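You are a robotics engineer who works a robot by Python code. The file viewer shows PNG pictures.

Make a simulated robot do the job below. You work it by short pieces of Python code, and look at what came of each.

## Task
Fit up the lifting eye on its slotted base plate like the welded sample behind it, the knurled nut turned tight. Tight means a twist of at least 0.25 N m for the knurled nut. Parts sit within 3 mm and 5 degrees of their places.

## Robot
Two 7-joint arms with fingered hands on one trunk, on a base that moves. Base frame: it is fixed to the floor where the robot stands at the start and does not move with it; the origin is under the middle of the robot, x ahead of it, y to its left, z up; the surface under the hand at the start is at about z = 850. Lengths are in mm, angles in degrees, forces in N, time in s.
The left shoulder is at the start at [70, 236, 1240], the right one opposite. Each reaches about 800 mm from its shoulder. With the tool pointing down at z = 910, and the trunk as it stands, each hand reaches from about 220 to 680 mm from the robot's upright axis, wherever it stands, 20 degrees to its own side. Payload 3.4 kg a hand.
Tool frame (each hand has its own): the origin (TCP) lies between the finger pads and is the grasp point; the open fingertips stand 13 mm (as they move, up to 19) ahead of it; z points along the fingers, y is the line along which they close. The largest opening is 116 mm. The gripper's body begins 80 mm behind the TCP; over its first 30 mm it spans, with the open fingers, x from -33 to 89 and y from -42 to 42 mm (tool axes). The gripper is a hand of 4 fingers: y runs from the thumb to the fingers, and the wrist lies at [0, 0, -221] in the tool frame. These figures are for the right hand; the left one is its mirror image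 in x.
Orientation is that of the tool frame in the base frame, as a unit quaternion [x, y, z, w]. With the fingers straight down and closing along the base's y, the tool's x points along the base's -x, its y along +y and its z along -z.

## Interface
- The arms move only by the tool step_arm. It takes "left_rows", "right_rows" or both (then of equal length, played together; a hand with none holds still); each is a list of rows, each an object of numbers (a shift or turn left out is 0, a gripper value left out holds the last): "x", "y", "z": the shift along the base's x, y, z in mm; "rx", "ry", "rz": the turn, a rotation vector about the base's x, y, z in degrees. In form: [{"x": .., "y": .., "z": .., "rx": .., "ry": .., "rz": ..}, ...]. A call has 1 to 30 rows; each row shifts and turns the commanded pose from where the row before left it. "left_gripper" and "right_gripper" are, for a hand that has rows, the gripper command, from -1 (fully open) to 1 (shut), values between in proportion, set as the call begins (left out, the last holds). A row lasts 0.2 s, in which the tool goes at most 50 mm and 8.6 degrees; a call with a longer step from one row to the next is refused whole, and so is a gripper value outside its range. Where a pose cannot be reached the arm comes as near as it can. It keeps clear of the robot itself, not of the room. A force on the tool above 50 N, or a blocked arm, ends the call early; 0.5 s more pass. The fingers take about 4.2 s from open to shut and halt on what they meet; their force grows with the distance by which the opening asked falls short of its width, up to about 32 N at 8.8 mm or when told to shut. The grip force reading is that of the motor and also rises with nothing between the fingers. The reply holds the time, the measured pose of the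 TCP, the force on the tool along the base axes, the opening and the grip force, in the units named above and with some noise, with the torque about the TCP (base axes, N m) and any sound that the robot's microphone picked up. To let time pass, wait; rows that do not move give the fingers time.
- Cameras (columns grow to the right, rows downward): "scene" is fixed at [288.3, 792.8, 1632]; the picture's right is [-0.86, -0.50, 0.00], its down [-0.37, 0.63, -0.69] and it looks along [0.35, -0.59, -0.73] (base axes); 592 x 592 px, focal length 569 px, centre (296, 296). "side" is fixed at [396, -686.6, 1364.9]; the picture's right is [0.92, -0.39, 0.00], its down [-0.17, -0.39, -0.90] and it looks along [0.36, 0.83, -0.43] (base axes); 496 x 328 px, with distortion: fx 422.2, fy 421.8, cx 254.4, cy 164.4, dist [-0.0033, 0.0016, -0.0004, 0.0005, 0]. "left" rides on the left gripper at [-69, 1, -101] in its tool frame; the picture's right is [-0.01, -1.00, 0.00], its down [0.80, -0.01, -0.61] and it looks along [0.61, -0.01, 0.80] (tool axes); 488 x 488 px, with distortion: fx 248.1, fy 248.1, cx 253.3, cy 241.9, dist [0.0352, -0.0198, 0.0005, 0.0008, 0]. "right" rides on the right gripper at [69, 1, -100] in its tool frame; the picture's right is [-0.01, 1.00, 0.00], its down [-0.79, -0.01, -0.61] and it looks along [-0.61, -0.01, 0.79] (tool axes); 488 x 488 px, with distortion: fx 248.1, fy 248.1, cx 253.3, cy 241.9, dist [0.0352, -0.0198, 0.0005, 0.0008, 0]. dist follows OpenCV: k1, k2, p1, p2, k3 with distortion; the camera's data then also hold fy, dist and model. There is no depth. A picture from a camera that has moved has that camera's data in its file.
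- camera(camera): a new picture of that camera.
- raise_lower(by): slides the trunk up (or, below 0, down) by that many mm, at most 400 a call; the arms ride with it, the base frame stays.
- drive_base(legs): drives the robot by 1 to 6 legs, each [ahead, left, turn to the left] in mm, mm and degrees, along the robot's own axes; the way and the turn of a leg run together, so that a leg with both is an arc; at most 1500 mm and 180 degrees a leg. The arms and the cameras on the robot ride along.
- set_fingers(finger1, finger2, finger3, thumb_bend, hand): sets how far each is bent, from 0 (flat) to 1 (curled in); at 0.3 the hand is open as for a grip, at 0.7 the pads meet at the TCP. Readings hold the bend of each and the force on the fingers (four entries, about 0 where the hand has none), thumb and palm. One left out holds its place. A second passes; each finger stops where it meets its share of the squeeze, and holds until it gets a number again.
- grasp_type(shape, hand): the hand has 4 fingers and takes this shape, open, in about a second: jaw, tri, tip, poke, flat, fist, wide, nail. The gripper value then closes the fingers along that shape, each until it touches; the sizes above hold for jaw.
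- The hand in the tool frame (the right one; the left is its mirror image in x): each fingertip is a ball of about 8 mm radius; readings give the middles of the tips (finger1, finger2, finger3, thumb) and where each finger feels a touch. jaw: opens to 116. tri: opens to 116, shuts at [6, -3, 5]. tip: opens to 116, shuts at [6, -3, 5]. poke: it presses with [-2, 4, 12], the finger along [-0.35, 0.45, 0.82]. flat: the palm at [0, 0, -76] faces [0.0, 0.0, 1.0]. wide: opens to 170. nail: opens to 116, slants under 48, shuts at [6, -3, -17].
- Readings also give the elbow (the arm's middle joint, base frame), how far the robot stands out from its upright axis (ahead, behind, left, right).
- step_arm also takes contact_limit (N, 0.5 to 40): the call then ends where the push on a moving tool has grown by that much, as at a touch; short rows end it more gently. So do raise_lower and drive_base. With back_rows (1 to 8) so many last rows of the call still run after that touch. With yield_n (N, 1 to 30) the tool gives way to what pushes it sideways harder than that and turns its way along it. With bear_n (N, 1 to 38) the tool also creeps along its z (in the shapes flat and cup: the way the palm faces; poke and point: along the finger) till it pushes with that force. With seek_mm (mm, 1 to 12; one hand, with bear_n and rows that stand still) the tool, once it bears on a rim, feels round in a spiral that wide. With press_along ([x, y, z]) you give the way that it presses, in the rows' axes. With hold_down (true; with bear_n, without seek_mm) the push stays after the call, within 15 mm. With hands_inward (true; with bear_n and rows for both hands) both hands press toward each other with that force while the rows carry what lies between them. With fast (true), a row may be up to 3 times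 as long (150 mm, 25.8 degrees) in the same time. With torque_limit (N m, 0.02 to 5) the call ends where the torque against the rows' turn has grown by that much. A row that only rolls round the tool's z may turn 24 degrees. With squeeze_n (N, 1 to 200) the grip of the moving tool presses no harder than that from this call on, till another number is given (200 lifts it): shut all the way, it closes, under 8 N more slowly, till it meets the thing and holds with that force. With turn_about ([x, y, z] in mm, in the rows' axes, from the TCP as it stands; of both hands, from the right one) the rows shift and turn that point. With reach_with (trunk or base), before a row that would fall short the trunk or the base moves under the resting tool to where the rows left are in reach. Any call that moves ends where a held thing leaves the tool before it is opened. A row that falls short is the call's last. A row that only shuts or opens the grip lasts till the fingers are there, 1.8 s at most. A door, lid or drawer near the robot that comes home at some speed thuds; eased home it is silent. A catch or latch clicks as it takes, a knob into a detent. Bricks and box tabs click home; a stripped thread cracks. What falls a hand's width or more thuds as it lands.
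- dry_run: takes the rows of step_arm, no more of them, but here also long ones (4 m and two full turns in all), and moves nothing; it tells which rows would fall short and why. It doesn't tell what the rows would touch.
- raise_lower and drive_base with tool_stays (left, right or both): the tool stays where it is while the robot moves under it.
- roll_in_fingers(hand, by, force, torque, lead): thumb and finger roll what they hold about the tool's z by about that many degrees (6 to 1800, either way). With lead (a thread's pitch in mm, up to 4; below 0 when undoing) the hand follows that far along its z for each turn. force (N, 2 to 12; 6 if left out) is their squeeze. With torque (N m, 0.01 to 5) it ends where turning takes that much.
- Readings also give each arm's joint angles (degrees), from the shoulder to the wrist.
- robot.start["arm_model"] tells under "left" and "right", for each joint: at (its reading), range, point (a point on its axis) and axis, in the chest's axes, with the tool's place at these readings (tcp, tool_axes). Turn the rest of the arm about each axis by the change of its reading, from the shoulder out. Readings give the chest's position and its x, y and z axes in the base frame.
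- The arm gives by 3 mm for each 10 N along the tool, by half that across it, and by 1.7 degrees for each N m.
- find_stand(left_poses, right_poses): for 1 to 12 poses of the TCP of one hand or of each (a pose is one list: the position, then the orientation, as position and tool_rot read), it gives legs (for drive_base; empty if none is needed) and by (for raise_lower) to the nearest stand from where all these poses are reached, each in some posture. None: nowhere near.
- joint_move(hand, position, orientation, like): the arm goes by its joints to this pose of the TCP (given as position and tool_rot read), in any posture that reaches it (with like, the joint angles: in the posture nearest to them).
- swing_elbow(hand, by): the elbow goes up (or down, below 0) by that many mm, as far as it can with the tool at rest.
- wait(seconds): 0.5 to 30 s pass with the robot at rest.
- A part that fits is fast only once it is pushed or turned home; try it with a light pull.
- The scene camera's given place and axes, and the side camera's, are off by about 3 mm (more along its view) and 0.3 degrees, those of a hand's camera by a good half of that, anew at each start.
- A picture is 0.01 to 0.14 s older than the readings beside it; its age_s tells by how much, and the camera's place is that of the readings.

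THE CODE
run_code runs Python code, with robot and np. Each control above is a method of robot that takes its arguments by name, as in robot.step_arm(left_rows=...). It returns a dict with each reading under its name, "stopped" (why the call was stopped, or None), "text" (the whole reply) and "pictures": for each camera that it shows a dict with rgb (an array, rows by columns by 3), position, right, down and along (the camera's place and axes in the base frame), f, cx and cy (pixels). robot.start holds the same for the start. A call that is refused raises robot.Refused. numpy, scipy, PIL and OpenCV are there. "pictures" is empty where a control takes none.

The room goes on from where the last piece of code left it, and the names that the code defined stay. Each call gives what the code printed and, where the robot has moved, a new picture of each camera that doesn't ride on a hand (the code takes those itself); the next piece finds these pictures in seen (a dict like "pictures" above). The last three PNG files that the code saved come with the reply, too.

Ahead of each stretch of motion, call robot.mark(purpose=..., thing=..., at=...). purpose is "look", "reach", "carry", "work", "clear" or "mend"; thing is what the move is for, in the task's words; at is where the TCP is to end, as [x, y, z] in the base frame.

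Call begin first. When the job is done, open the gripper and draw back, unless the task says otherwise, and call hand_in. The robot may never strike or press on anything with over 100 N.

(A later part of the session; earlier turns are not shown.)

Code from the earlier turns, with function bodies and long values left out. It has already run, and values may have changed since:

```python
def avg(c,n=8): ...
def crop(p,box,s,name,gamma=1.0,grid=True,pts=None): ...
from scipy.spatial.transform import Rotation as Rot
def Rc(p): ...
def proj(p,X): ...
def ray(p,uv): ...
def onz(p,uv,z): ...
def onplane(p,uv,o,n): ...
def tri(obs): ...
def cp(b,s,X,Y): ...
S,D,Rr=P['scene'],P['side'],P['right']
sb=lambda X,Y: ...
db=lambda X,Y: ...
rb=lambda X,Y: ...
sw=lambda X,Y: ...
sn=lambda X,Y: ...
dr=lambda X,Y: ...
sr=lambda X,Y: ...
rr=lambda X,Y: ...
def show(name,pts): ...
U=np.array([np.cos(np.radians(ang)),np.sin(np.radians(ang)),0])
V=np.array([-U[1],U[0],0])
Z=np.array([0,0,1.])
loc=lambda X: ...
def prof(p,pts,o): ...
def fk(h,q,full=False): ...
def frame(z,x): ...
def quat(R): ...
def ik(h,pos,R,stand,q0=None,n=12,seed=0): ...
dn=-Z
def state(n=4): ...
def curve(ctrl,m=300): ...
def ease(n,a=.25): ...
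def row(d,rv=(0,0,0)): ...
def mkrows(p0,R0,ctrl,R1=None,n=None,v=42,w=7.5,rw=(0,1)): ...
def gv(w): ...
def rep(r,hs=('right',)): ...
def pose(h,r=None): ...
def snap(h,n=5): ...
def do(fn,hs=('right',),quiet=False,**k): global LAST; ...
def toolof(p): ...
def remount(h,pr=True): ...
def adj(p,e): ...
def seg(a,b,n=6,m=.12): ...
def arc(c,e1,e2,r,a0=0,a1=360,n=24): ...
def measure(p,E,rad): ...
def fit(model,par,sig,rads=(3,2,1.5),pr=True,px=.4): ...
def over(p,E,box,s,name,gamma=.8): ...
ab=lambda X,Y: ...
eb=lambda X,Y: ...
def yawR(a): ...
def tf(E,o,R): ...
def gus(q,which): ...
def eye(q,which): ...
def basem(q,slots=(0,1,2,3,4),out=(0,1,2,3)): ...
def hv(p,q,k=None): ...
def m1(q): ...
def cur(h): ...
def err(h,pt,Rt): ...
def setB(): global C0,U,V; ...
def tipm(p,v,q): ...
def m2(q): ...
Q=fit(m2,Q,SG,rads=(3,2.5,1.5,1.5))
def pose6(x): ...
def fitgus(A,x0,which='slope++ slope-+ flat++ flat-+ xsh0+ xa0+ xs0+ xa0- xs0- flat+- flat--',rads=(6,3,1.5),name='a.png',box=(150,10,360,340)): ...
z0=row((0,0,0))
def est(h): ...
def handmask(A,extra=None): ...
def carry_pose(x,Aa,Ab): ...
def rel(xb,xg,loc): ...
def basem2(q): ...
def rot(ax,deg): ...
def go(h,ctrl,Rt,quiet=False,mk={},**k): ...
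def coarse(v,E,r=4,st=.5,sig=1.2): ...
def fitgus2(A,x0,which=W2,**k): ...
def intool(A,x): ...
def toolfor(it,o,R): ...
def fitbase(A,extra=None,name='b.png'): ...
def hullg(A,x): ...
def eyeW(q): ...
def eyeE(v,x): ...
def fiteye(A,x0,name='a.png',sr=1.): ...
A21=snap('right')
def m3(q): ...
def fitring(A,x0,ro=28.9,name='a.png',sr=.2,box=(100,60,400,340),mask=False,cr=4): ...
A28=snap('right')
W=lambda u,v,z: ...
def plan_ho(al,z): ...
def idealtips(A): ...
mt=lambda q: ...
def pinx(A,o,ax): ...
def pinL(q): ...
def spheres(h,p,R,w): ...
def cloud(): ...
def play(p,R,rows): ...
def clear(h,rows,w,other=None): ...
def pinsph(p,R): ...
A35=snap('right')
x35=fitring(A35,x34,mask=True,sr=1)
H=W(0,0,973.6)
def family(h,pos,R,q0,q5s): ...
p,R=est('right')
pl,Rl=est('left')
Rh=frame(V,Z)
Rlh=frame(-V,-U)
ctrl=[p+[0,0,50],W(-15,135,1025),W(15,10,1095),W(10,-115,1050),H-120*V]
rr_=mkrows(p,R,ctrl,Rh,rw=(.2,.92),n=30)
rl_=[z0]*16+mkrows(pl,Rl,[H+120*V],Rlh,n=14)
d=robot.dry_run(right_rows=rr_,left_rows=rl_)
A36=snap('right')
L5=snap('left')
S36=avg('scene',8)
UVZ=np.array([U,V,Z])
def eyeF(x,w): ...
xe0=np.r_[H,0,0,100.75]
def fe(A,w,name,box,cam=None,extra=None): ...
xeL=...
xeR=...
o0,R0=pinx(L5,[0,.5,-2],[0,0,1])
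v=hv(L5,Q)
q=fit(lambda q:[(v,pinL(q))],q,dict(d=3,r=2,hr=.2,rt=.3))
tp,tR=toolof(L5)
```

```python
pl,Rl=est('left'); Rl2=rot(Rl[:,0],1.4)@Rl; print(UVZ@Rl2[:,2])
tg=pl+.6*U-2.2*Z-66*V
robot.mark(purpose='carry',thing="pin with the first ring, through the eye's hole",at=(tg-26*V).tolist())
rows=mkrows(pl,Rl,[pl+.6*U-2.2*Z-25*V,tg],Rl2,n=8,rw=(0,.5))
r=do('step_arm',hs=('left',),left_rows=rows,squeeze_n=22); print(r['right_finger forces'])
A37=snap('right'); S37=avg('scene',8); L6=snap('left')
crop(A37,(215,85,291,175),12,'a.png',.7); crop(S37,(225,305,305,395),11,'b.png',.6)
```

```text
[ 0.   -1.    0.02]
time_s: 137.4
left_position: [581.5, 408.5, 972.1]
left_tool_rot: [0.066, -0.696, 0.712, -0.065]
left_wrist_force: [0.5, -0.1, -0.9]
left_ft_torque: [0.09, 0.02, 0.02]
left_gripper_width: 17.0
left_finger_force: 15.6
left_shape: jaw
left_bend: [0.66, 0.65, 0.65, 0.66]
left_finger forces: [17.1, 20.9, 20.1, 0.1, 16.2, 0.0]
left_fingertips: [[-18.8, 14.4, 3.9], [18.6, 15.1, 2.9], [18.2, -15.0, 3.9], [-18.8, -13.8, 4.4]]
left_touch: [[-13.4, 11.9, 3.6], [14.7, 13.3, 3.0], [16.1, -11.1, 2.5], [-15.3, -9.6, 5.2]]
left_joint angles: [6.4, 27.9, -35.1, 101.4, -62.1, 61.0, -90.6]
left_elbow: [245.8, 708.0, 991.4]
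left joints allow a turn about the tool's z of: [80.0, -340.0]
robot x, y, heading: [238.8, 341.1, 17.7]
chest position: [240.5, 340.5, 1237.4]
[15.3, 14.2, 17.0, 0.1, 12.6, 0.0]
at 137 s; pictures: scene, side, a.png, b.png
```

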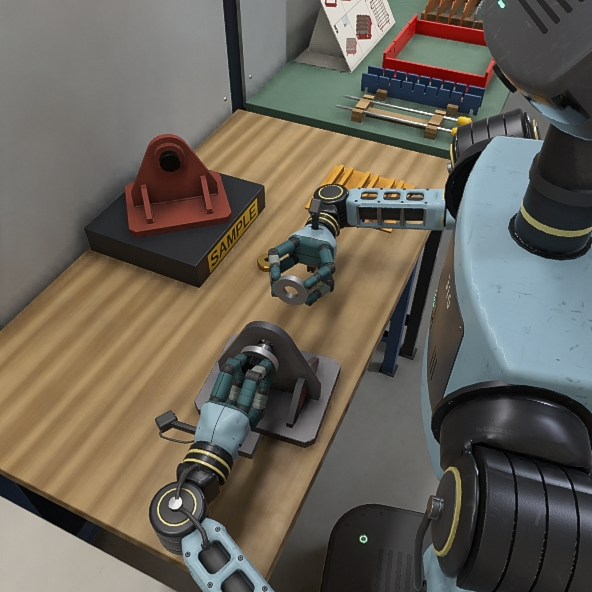

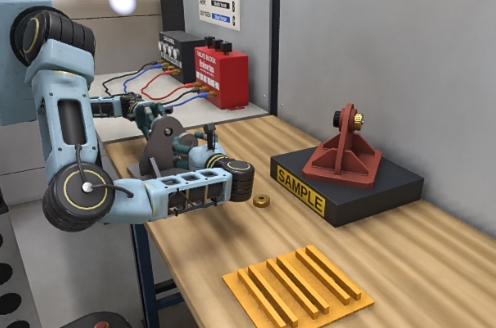

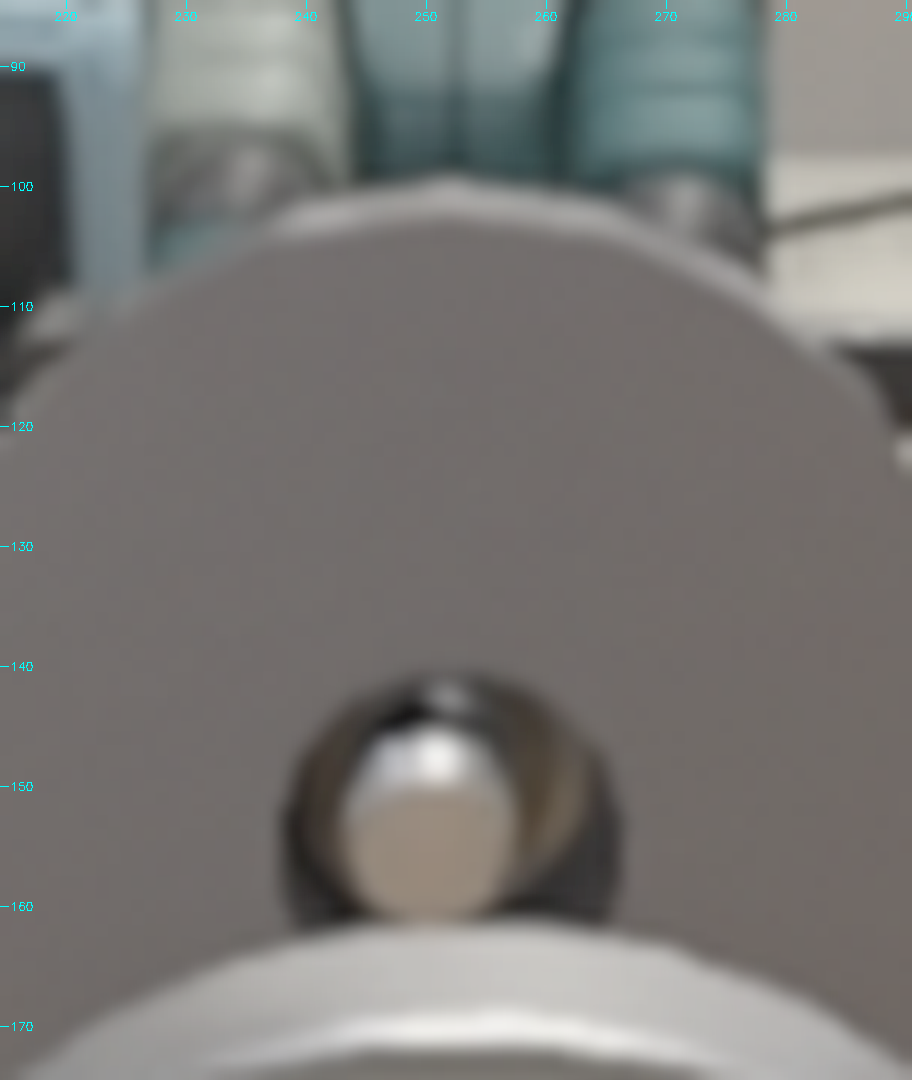

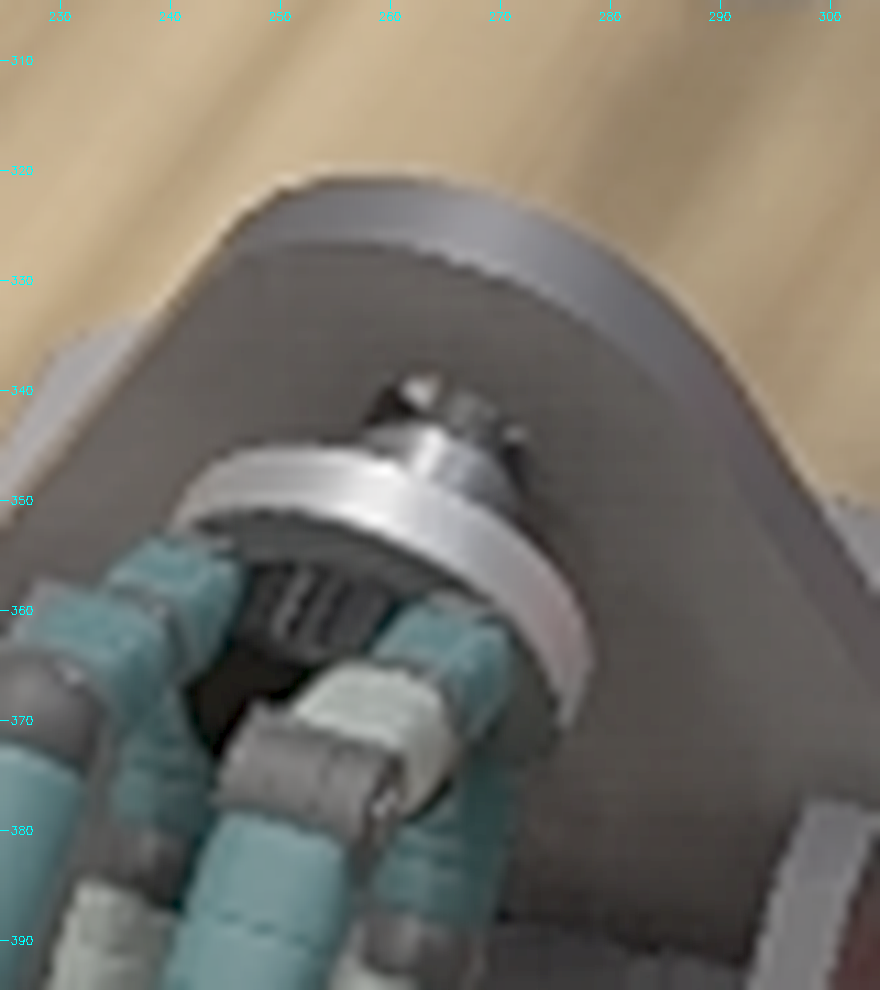

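```python
v=hv(A37,Q); hc=onplane(v,(252.2,154.6),xeR[:3]-6*V,V); tc=onplane(v,(250.3,155.8),xeR[:3]-12*V,V); d=UVZ@(tc-hc); print(d)
cor=-.85*d[0]*U-.8*d[2]*Z
r=do('step_arm',hs=('left',),left_rows=[row(cor-1.5*V)]+[row(-3*V)]*7+[row(-1.5*V)]*6,contact_limit=5)
A38=snap('right'); S38=avg('scene',8); L7=snap('left')
crop(A38,(215,85,291,175),12,'a.png',.7); crop(S38,(225,305,305,395),11,'b.png',.6); crop(L7,(160,100,340,290),5,'c.png',.6); print(UVZ@(est('left')[0]-H))
```

```text
[-1.54 -6.    0.96]
time_s: 140.7
left_position: [588.5, 383.0, 970.7]
left_tool_rot: [0.065, -0.696, 0.712, -0.066]
left_wrist_force: [-1.9, 1.7, -0.3]
left_ft_torque: [0.1, 0.05, 0.0]
left_gripper_width: 17.0
left_finger_force: 22.0
left_shape: jaw
left_bend: [0.67, 0.65, 0.65, 0.66]
left_finger forces: [22.7, 26.2, 26.1, 0.1, 20.9, 0.0]
left_fingertips: [[-19.1, 12.8, 3.3], [18.6, 15.1, 2.9], [18.2, -15.0, 3.9], [-19.4, -12.2, 4.3]]
left_touch: [[-14.6, 10.7, 4.5], [14.8, 12.8, 3.4], [16.9, -12.1, 3.6], [-14.9, -9.4, 3.8]]
left_joint angles: [8.0, 24.7, -38.1, 100.3, -64.8, 58.4, -89.6]
left_elbow: [257.9, 699.3, 989.2]
left joints allow a turn about the tool's z of: [80.0, -340.0]
robot x, y, heading: [238.7, 341.1, 17.7]
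chest position: [240.1, 340.8, 1237.4]
stopped in row 14 (left hand): the force on the tool changed by as much as was asked; the commanded pose now lies on the row's line, as far along as the tool got
[ 1.86 26.16 -2.47]
at 141 s; pictures: scene, side, a.png, b.png, c.png
```

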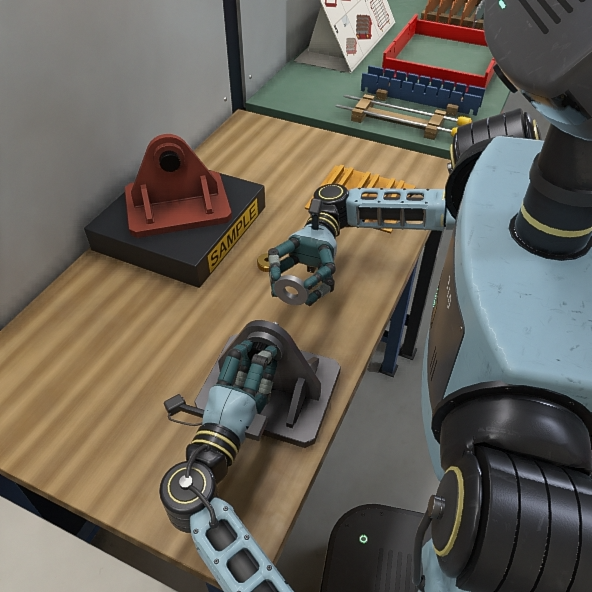

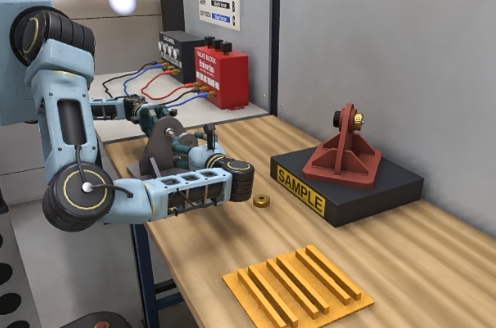

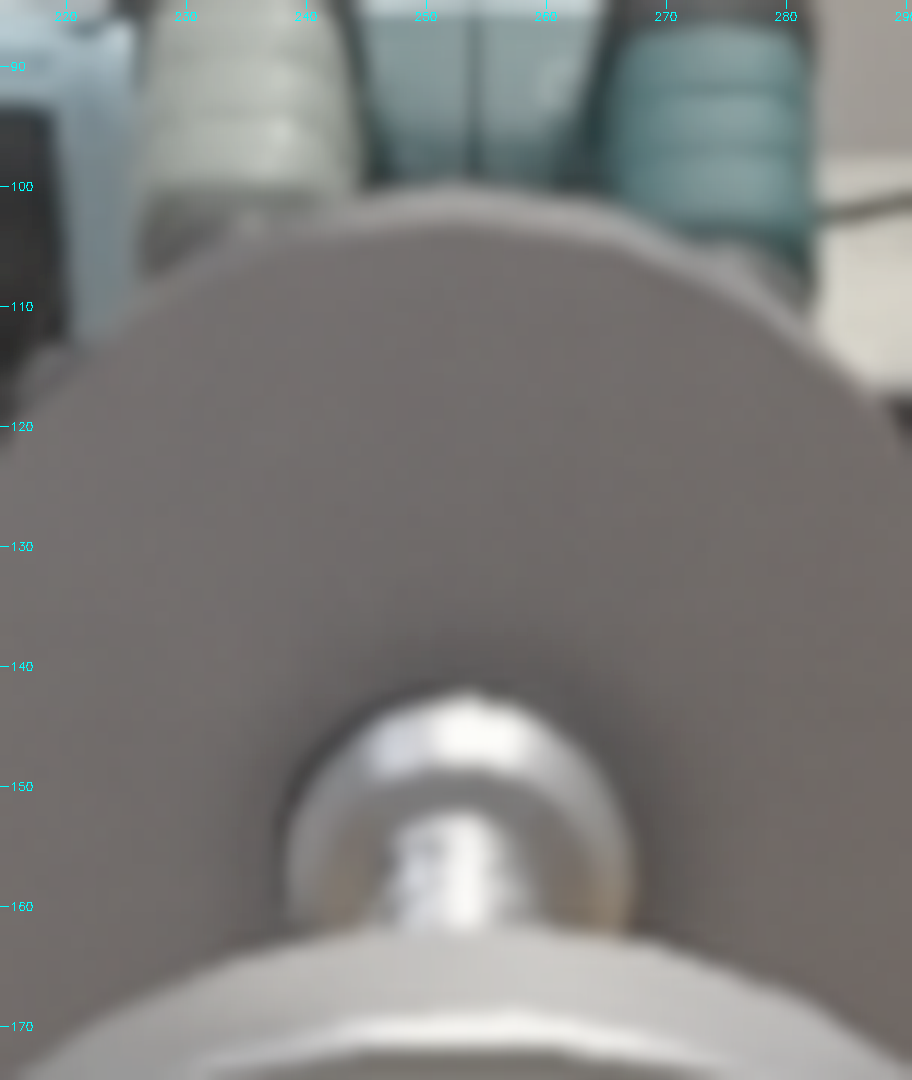

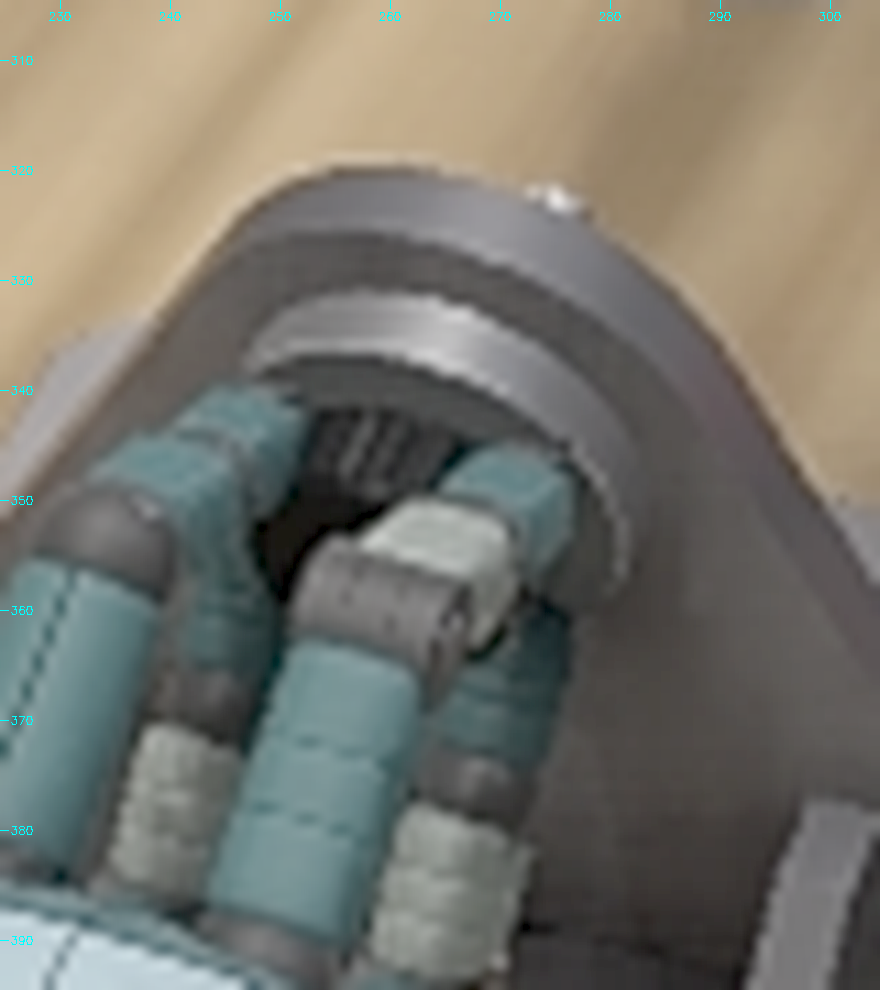

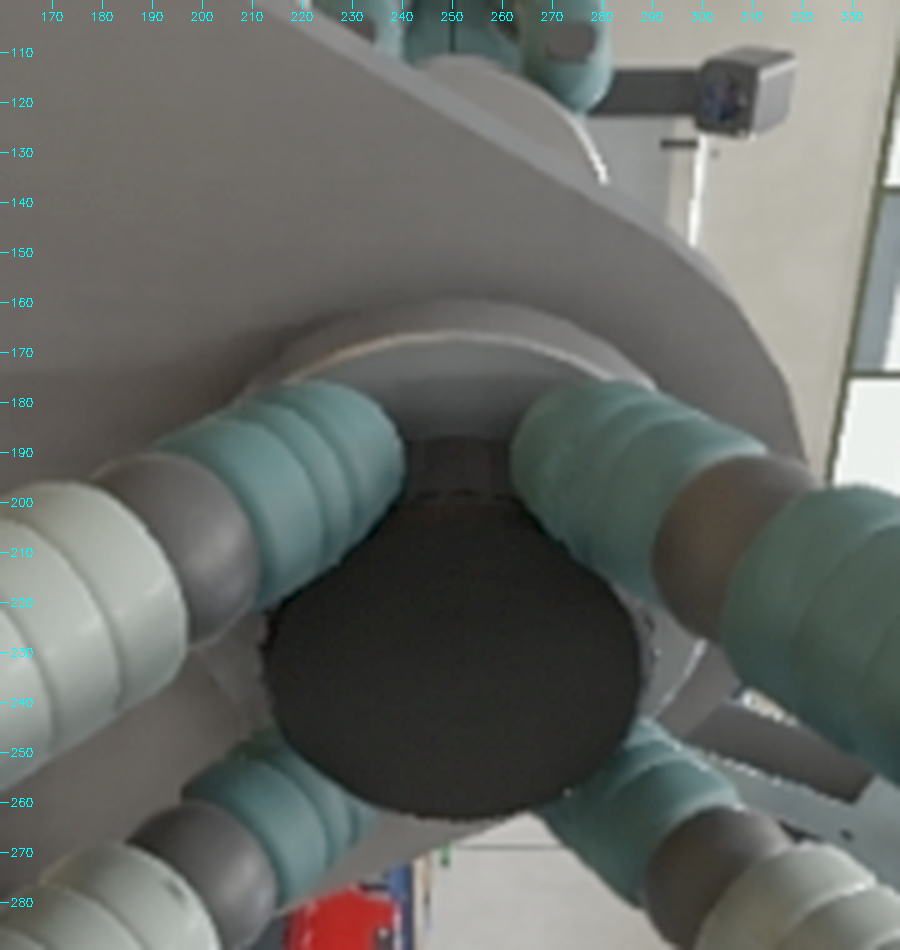

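```python
p,R=est('right'); tg=p-1.6*U-2.0*Z+(-37-(p-H)@V)*V
robot.mark(purpose='carry',thing="second ring onto the pin, against the eye plate",at=(tg+16*V).tolist())
rows=mkrows(p,R,[p-1.6*U-2*Z+30*V,tg],Rh,n=8,rw=(0,.5))
r=do('step_arm',right_rows=rows); print(r['left_position'],r['left_wrist_force'])
A39=snap('right'); x39=fitring(A39,carry_pose(x35,A35,A39),mask=True,sr=1.5,name='b.png')
crop(A39,(205,150,301,275),9,'a.png',.7); print(UVZ@(est('right')[0]-H))
```

```text
time_s: 142.9
right_position: [597.5, 321.1, 971.3]
right_tool_rot: [0.449, 0.545, 0.453, -0.545]
right_wrist_force: [0.7, -0.5, -1.8]
right_ft_torque: [-0.04, 0.01, -0.01]
right_gripper_width: 40.2
right_finger_force: 16.1
right_shape: jaw
right_bend: [0.56, 0.56, 0.56, 0.57]
right_finger forces: [15.7, 14.1, 17.3, 0.0, 12.9, 0.0]
right_fingertips: [[19.0, 28.5, 3.6], [-18.9, 28.3, 3.7], [-19.4, -28.1, 3.9], [19.0, -27.1, 4.6]]
right_touch: [[16.8, 23.0, 3.1], [-15.2, 24.3, 3.9], [-17.2, -24.0, 3.0], [16.3, -22.5, 4.2]]
right_joint angles: [-22.8, 33.4, 1.7, 111.2, 122.7, -73.0, -4.5]
right_elbow: [362.6, -27.5, 1016.8]
right joints allow a turn about the tool's z of: [200.0, -170.0]
robot x, y, heading: [238.8, 341.1, 17.7]
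chest position: [240.1, 341.1, 1237.4]
[588.5, 383.0, 970.6] [-2.0, 2.1, 0.3]
median res px 0.20820817193561117
  x [597.4  321.59 969.63  55.99  81.73 -68.94] +- [0.1  0.32 0.2  0.98 0.99 1.11]
  ri 12.07 +- 0.09
in tool [-0.27  0.52  1.55] axis [-0.85 -0.43]
[ -1.28 -36.47  -3.  ]
at 143 s; pictures: scene, side, b.png, a.png
```

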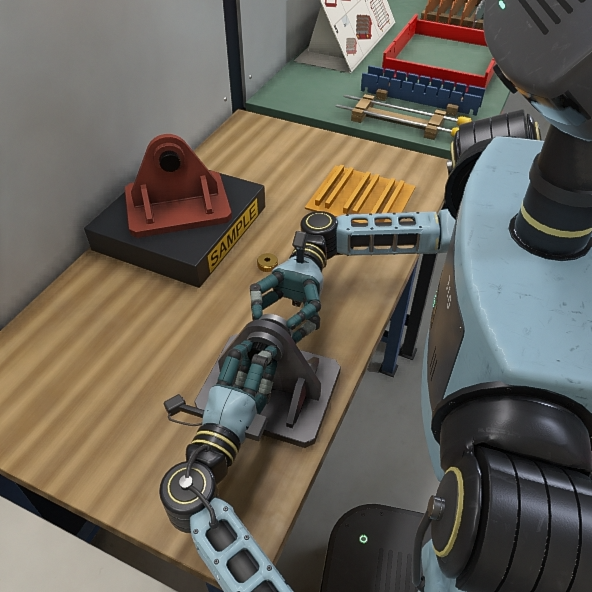

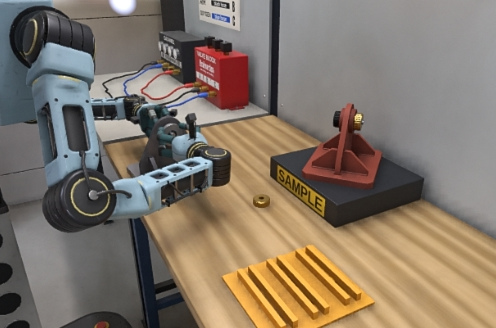

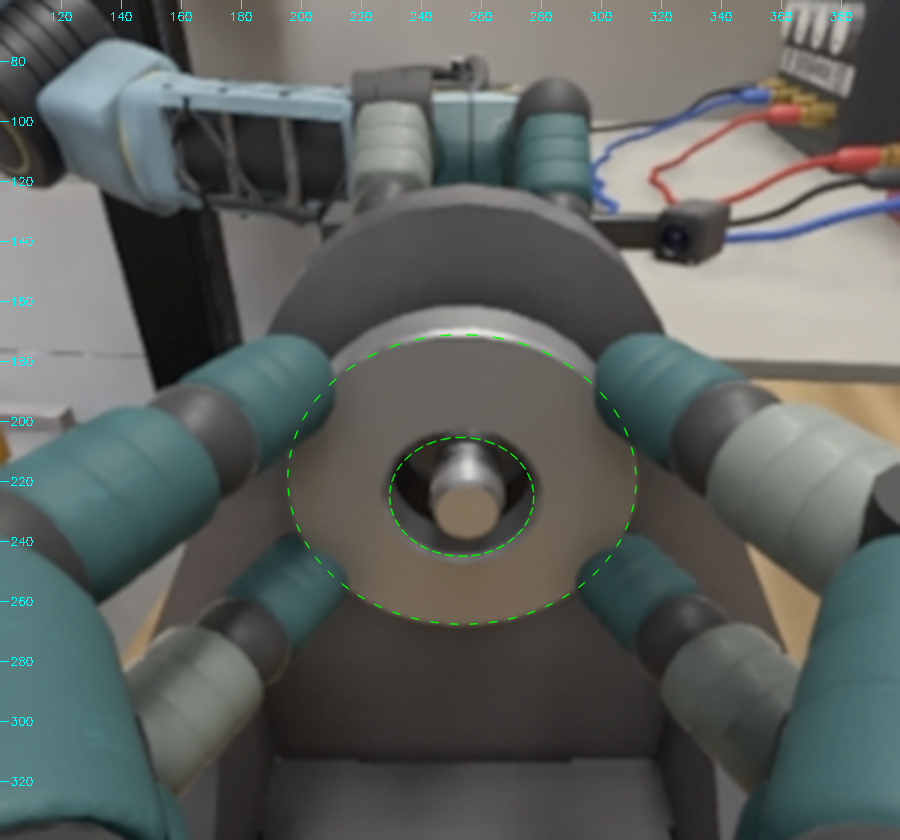

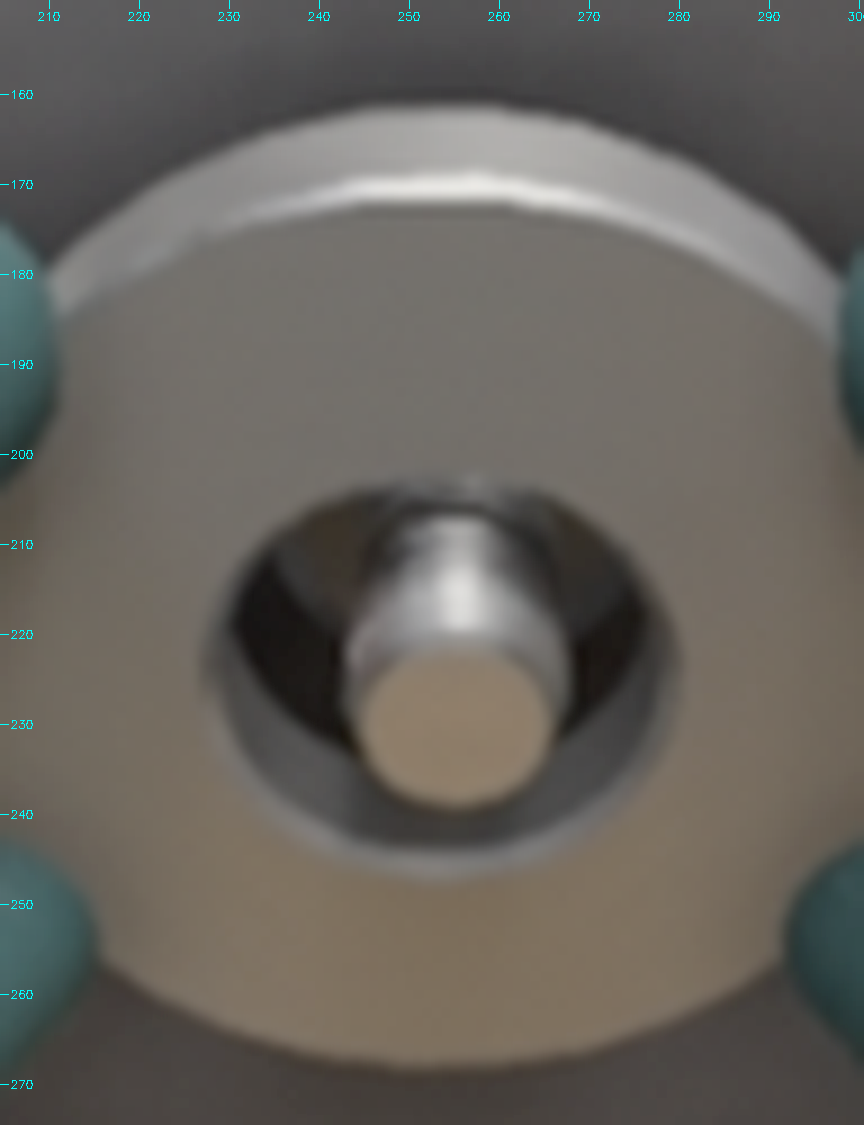

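```python
r=do('step_arm',right_rows=[row(.6*U+1.1*Z+2*V)]+[row(2.5*V)]*4+[row(1.5*V)]*6,contact_limit=4); print(r['left_position'],r['left_wrist_force'])
A40=snap('right'); S40=avg('scene',8); D40=avg('side',8)
crop(A40,(185,130,321,300),6,'a.png',.7); crop(S40,(225,295,305,385),11,'b.png',.6); print(UVZ@(est('right')[0]-H),UVZ@(est('left')[0]-H))
```

```text
time_s: 144.9
right_position: [595.2, 331.9, 972.6]
right_tool_rot: [-0.451, -0.545, -0.451, 0.545]
right_wrist_force: [0.6, 0.2, -3.3]
right_ft_torque: [-0.05, 0.0, 0.02]
right_gripper_width: 40.4
right_finger_force: 16.0
right_shape: jaw
right_bend: [0.57, 0.56, 0.56, 0.57]
right_finger forces: [15.9, 15.2, 17.1, 0.0, 13.0, 0.0]
right_fingertips: [[19.0, 28.5, 3.6], [-18.9, 28.3, 3.7], [-19.4, -28.1, 3.9], [19.0, -27.1, 4.6]]
right_touch: [[17.1, 23.5, 3.4], [-14.0, 24.5, 3.8], [-16.9, -23.8, 3.9], [16.3, -22.0, 4.3]]
right_joint angles: [-22.1, 32.8, 0.1, 112.1, 121.4, -71.3, -3.5]
right_elbow: [364.6, -19.1, 1012.9]
right joints allow a turn about the tool's z of: [200.0, -170.0]
robot x, y, heading: [238.8, 341.1, 17.7]
chest position: [240.4, 340.9, 1237.4]
stopped in row 7 (right hand): the force on the tool changed by as much as was asked; the commanded pose now lies on the row's line, as far along as the tool got
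[587.4, 384.1, 970.3] [-1.7, 0.6, 0.2]
[ -1.2  -25.22  -1.51] [ 1.31 27.37 -3.22]
at 145 s; pictures: scene, side, a.png, b.png
```

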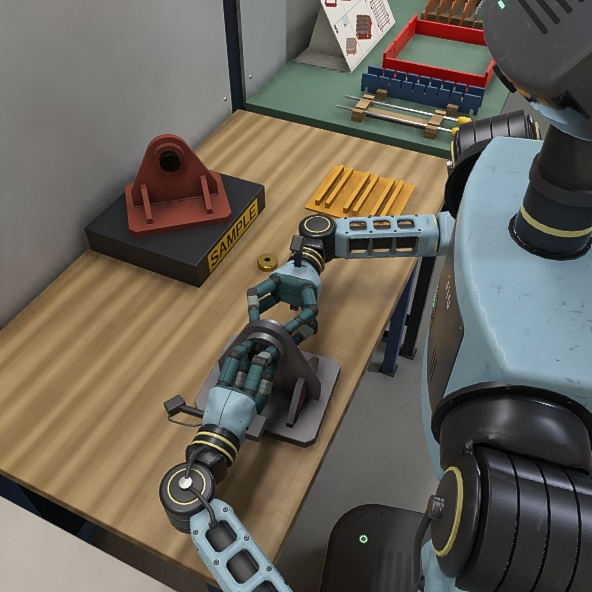

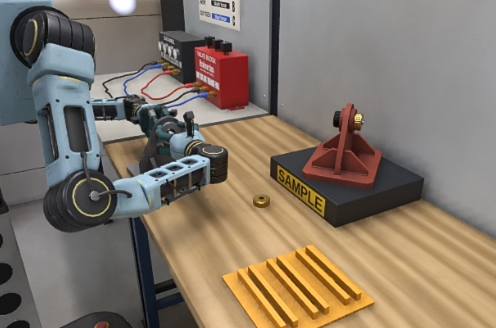

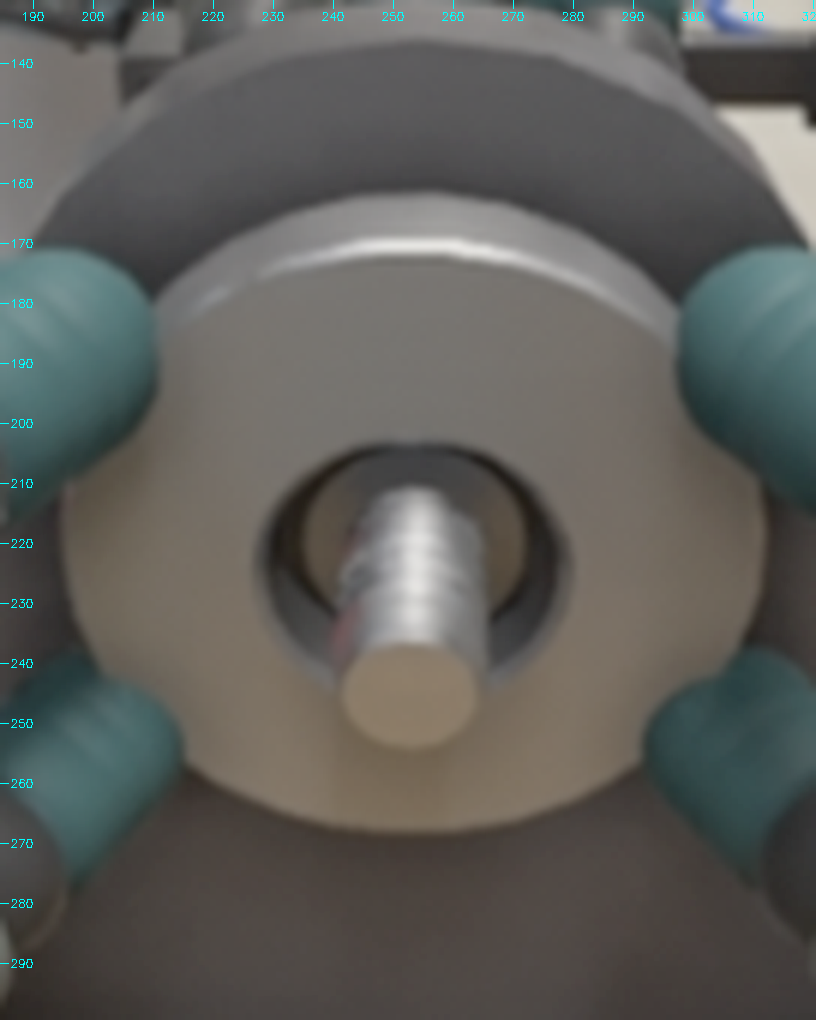

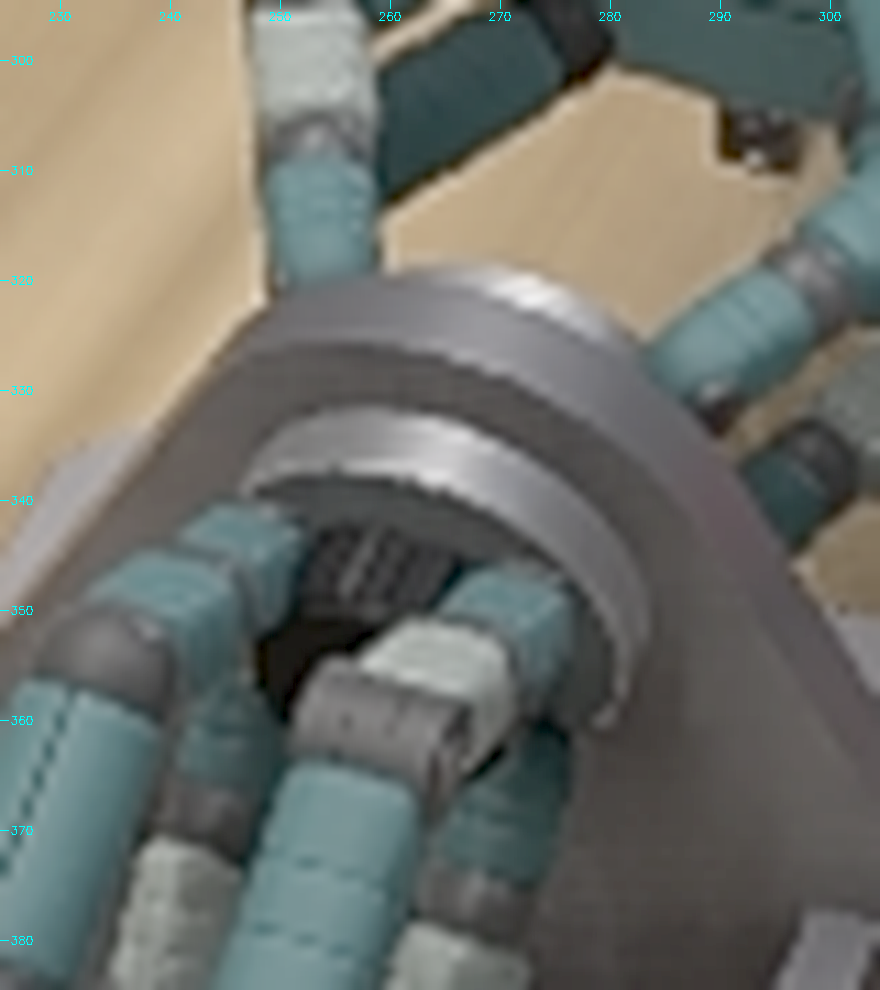

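```python
robot.mark(purpose='work',thing="second ring, pressed against the eye plate",at=(est('right')[0]+5*V).tolist())
r=do('step_arm',right_rows=[row(-.4*Z+1.2*V)]+[row(1.2*V)]*7,contact_limit=7); print(r['left_position'],r['left_wrist_force'])
A41=snap('right'); S41=avg('scene',8); L8=snap('left')
crop(A41,(185,130,321,300),6,'a.png',.7); crop(S41,(225,295,305,385),11,'b.png',.6); crop(L8,(160,100,340,290),5,'c.png',.6); print(UVZ@(est('right')[0]-H),UVZ@(est('left')[0]-H))
```

```text
time_s: 147.2
right_position: [595.7, 336.7, 972.9]
right_tool_rot: [0.45, 0.545, 0.452, -0.544]
right_wrist_force: [0.9, -1.4, -3.3]
right_ft_torque: [-0.05, -0.02, 0.04]
right_gripper_width: 40.4
right_finger_force: 16.6
right_shape: jaw
right_bend: [0.57, 0.56, 0.56, 0.57]
right_finger forces: [15.5, 16.4, 18.0, 0.0, 13.6, 0.0]
right_fingertips: [[19.0, 28.5, 3.6], [-18.9, 28.3, 3.7], [-19.4, -28.1, 3.9], [19.0, -27.1, 4.6]]
right_touch: [[17.5, 22.9, 3.8], [-16.6, 23.5, 4.5], [-16.9, -23.8, 4.3], [15.9, -22.5, 3.9]]
right_joint angles: [-21.5, 32.5, -0.7, 112.2, 120.7, -70.7, -3.1]
right_elbow: [365.7, -19.4, 1012.9]
right joints allow a turn about the tool's z of: [200.0, -170.0]
robot x, y, heading: [238.8, 341.1, 17.7]
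chest position: [240.2, 340.5, 1237.5]
stopped in row 8 (right hand): the force on the tool changed by as much as was asked; the commanded pose now lies on the row's line, as far along as the tool got
[588.1, 384.6, 970.6] [-1.4, 0.0, -0.5]
[ -0.68 -20.57  -1.59] [ 1.18 27.87 -2.75]
at 147 s; pictures: scene, side, a.png, b.png, c.png
```

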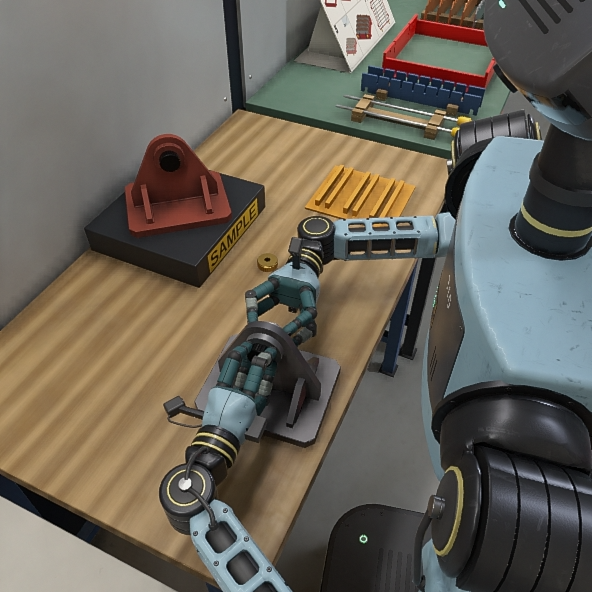

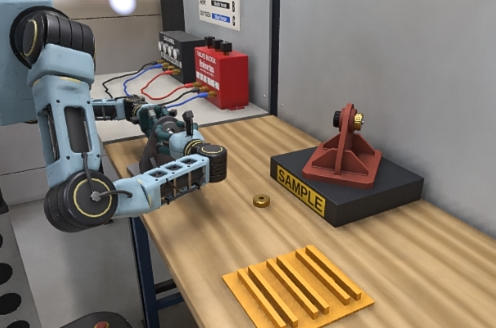

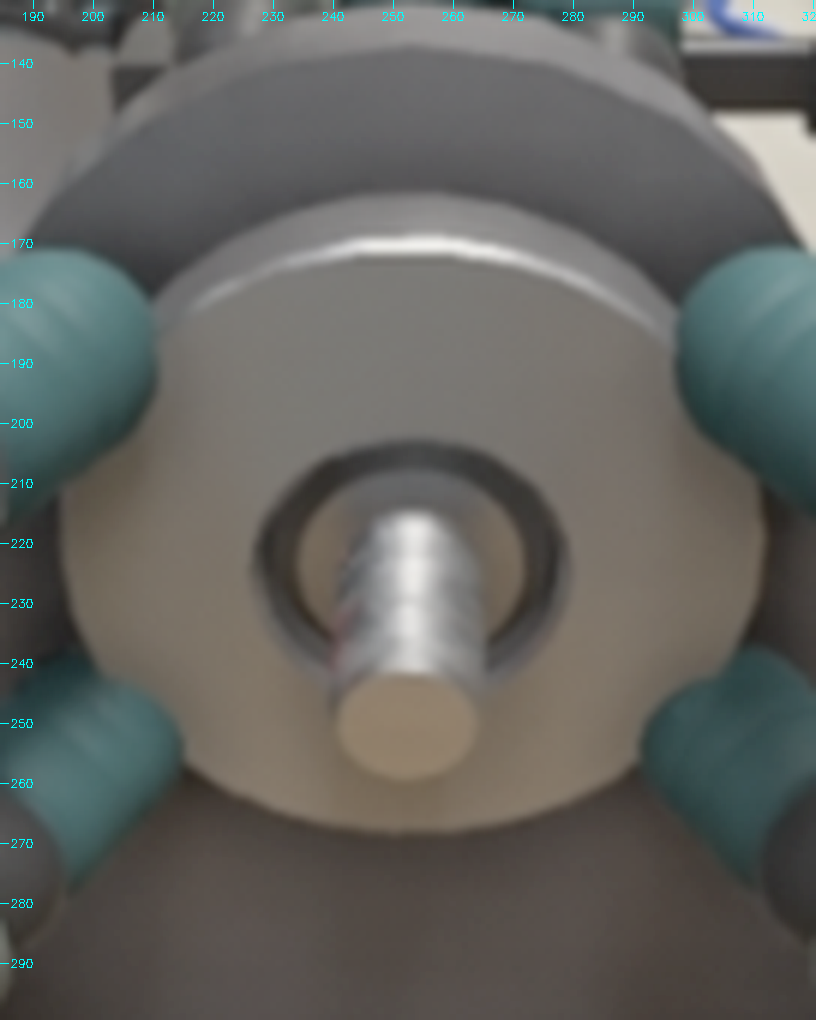

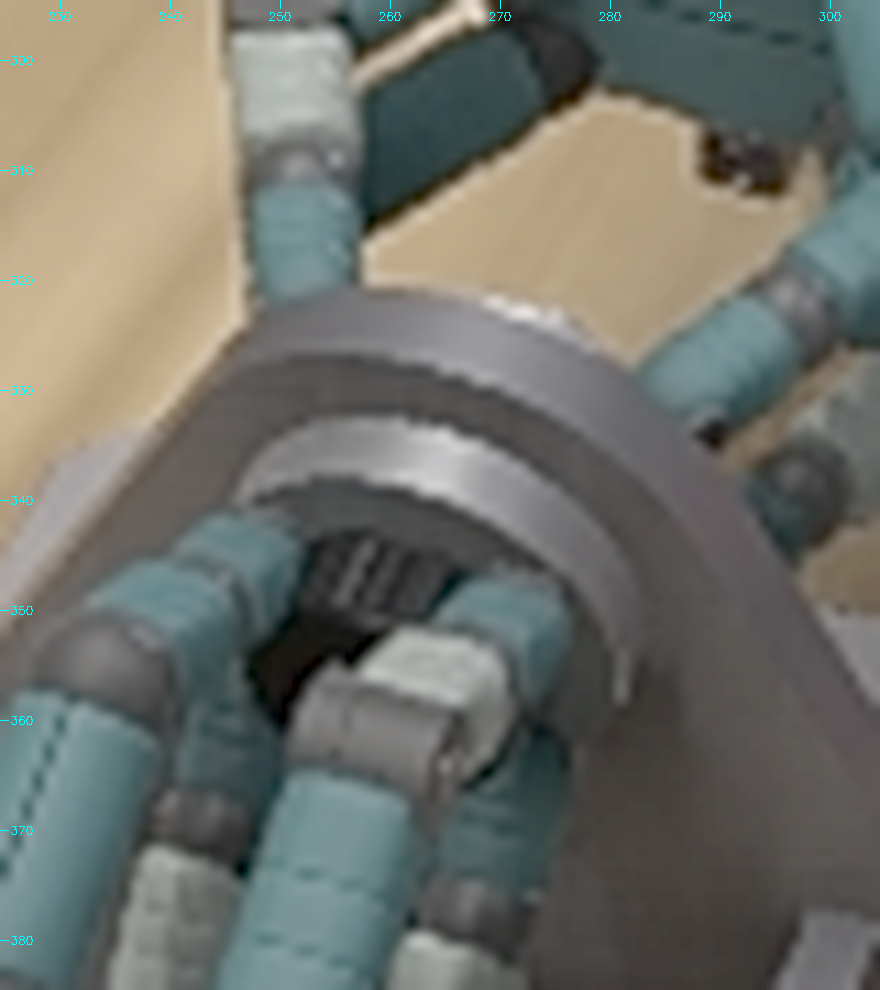

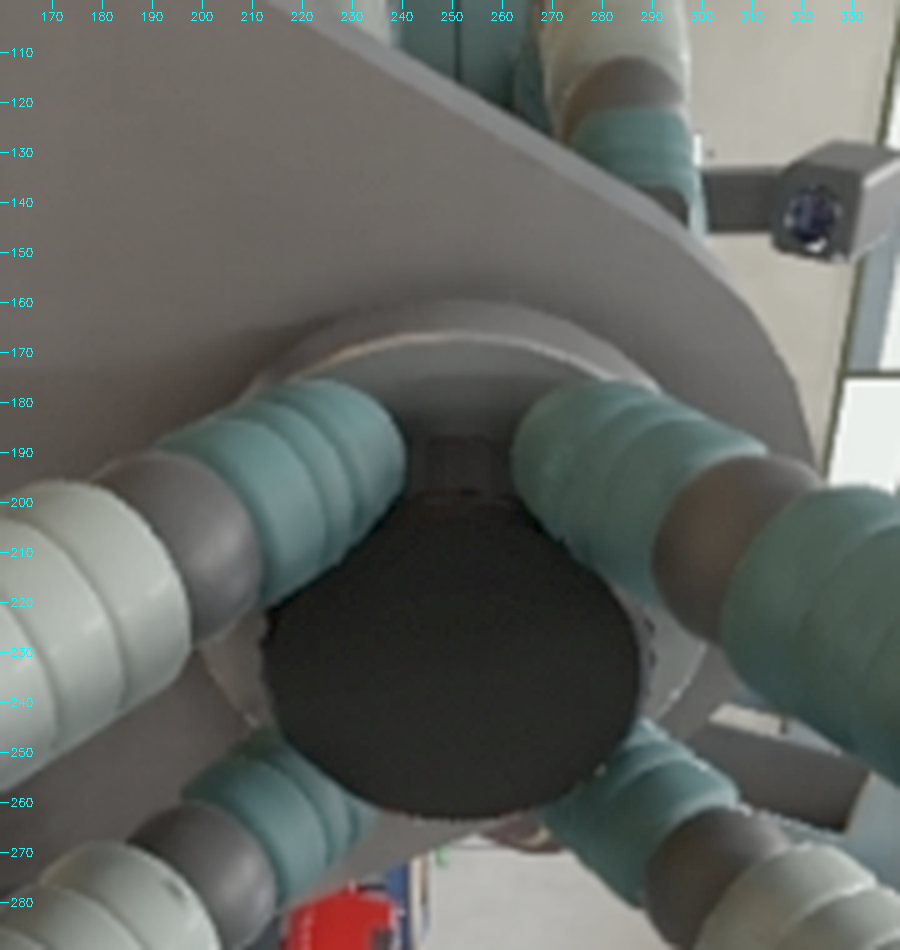

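```python
sS,sD=adj(S,Q['eS']),adj(D,Q['eD'])
print('nut',tri([(sS,sn(194,275)),(sD,dr(368,108)),(hv(A28,Q),(287.6,317.5)),(hv(A21,Q),(25,234))]))
ss=lambda X,Y:cp((70,110),5,X,Y); ds=lambda X,Y:cp((290,90),9,X,Y)
print('plinth',tri([(sS,ss(628,780)),(sD,(270.5,158))]),onz(sS,ss(970,378),900))
print('base corner',tri([(sS,ss(795,525)),(sD,ds(118,735))]),'gusset',tri([(sS,ss(665,342)),(sD,ds(370,528))]),'eye sh',tri([(sS,ss(737,368)),(sD,ds(412,640))]),'head',tri([(sS,ss(500,262)),(sD,ds(400,262))]))
nut=np.r_[onz(hv(A28,Q),(287.6,317.5),867)[:2],0]; print(nut)
p,R=est('right'); Rn=frame(dn,-U)
ctrl=[p-55*V,W(30,-150,985),nut+[-8,10,950],nut+[0,0,900]]
rows=mkrows(p,R,ctrl,Rn,rw=(.13,.95)); print(len(rows),robot.dry_run(right_rows=rows)['text']); clear('right',rows,54)
```

```text
nut (array([749.59, 107.12, 868.1 ]), [array([ 0.6, -0.1]), array([ 0.2, -0. ]), array([0.3, 0.8]), array([ 1.1, -0.2])])
plinth (array([830.3 , 225.66, 906.89]), [array([0.6, 0.7]), array([ 0.5, -0.4])]) [862.93 -60.31 900.  ]
base corner (array([848.37,  89.57, 926.68]), [array([0.2, 0.3]), array([ 0.2, -0.2])]) gusset (array([912.8 ,  76.25, 980.99]), [array([0.7, 1. ]), array([ 0.6, -0.7])]) eye sh (array([904.99,  47.49, 958.97]), [array([-0.8, -1.1]), array([-0.8,  0.9])]) head (array([ 946.91,  123.2 , 1033.03]), [array([0.6, 0.9]), array([ 0.5, -0.7])])
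[750.09 107.17   0.  ]
26 every row is in reach
right fingertips at the last pose, as now bent (base frame): [[727.0, 133.0, 896.0], [764.0, 140.0, 896.0], [775.0, 84.0, 896.0], [737.0, 78.0, 896.0]]
right work [  3   7  13  22  33  45  57  69  80  92 103 112 118 123 128 134 139 144 146 148 150 148 146 145 145 144] 
 bench [48 48 48 48 48 53 63 74 87 92 92 91 89 87 85 83 81 78 73 66 59 53 46 40 37 35] 
 other [999 999 999 999 999 999 999 999 999 999 999 999 999 999 999 999 999 999 999 999 999 999 999 999 999 999]
at 147 s; pictures: scene, side
```

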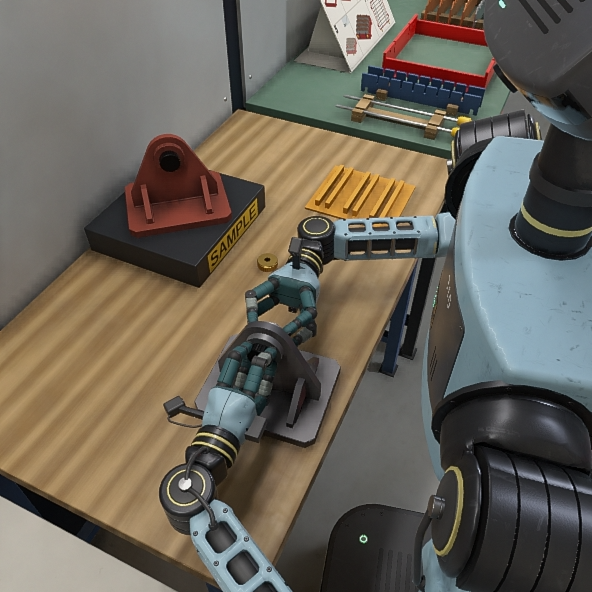

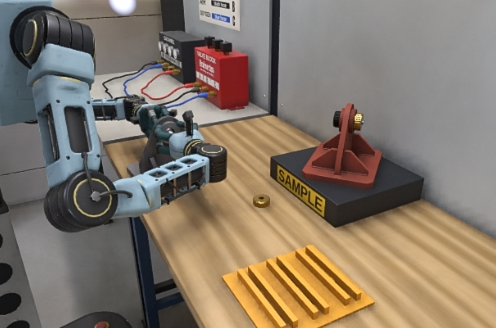

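```python
robot.mark(purpose='clear',thing='second ring',at=(p-50*V).tolist())
r=do('step_arm',hs=('left','right'),right_rows=[row(-1.5*V),z0,row(-1*V)],left_rows=[row(-1.5*V),z0,z0],right_gripper=gv(54))
A42=snap('right'); crop(A42,(175,130,331,300),6,'a.png',.7)
```

```text
time_s: 148.4
left_position: [589.0, 384.6, 969.9]
left_tool_rot: [0.066, -0.696, 0.712, -0.066]
left_wrist_force: [-1.4, 0.3, -0.1]
left_ft_torque: [0.06, -0.02, -0.01]
left_gripper_width: 16.5
left_finger_force: 22.0
left_shape: jaw
left_bend: [0.67, 0.65, 0.66, 0.66]
left_finger forces: [24.1, 25.1, 28.5, 0.1, 21.1, 0.1]
left_fingertips: [[-19.1, 12.8, 3.3], [18.6, 15.1, 2.9], [18.2, -15.0, 3.9], [-19.4, -12.2, 4.3]]
left_touch: [[-15.3, 11.1, 3.4], [15.1, 12.9, 3.2], [15.8, -12.6, 2.8], [-15.7, -8.9, 4.1]]
left_joint angles: [7.9, 24.7, -38.0, 100.1, -64.5, 58.6, -89.9]
left_elbow: [253.4, 699.8, 987.3]
right_position: [594.5, 333.6, 971.8]
right_tool_rot: [-0.449, -0.545, -0.451, 0.545]
right_wrist_force: [0.3, -1.0, -0.7]
right_ft_torque: [0.0, -0.03, -0.01]
right_gripper_width: 54.3
right_finger_force: 0.1
right_shape: jaw
right_bend: [0.52, 0.51, 0.51, 0.51]
right_finger forces: [0.0, 0.0, 0.1, 0.0, 0.0, 0.0]
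right_fingertips: [[19.0, 35.0, 4.0], [-19.4, 34.5, 4.2], [-19.3, -35.4, 3.4], [18.7, -34.2, 3.8]]
right_joint angles: [-21.8, 32.6, -0.3, 112.2, 121.0, -71.0, -3.3]
right_elbow: [368.7, -22.3, 1014.4]
left joints allow a turn about the tool's z of: [80.0, -340.0]
right joints allow a turn about the tool's z of: [200.0, -170.0]
robot x, y, heading: [238.7, 341.1, 17.7]
chest position: [239.9, 340.9, 1237.4]
at 148 s; pictures: scene, side, a.png
```

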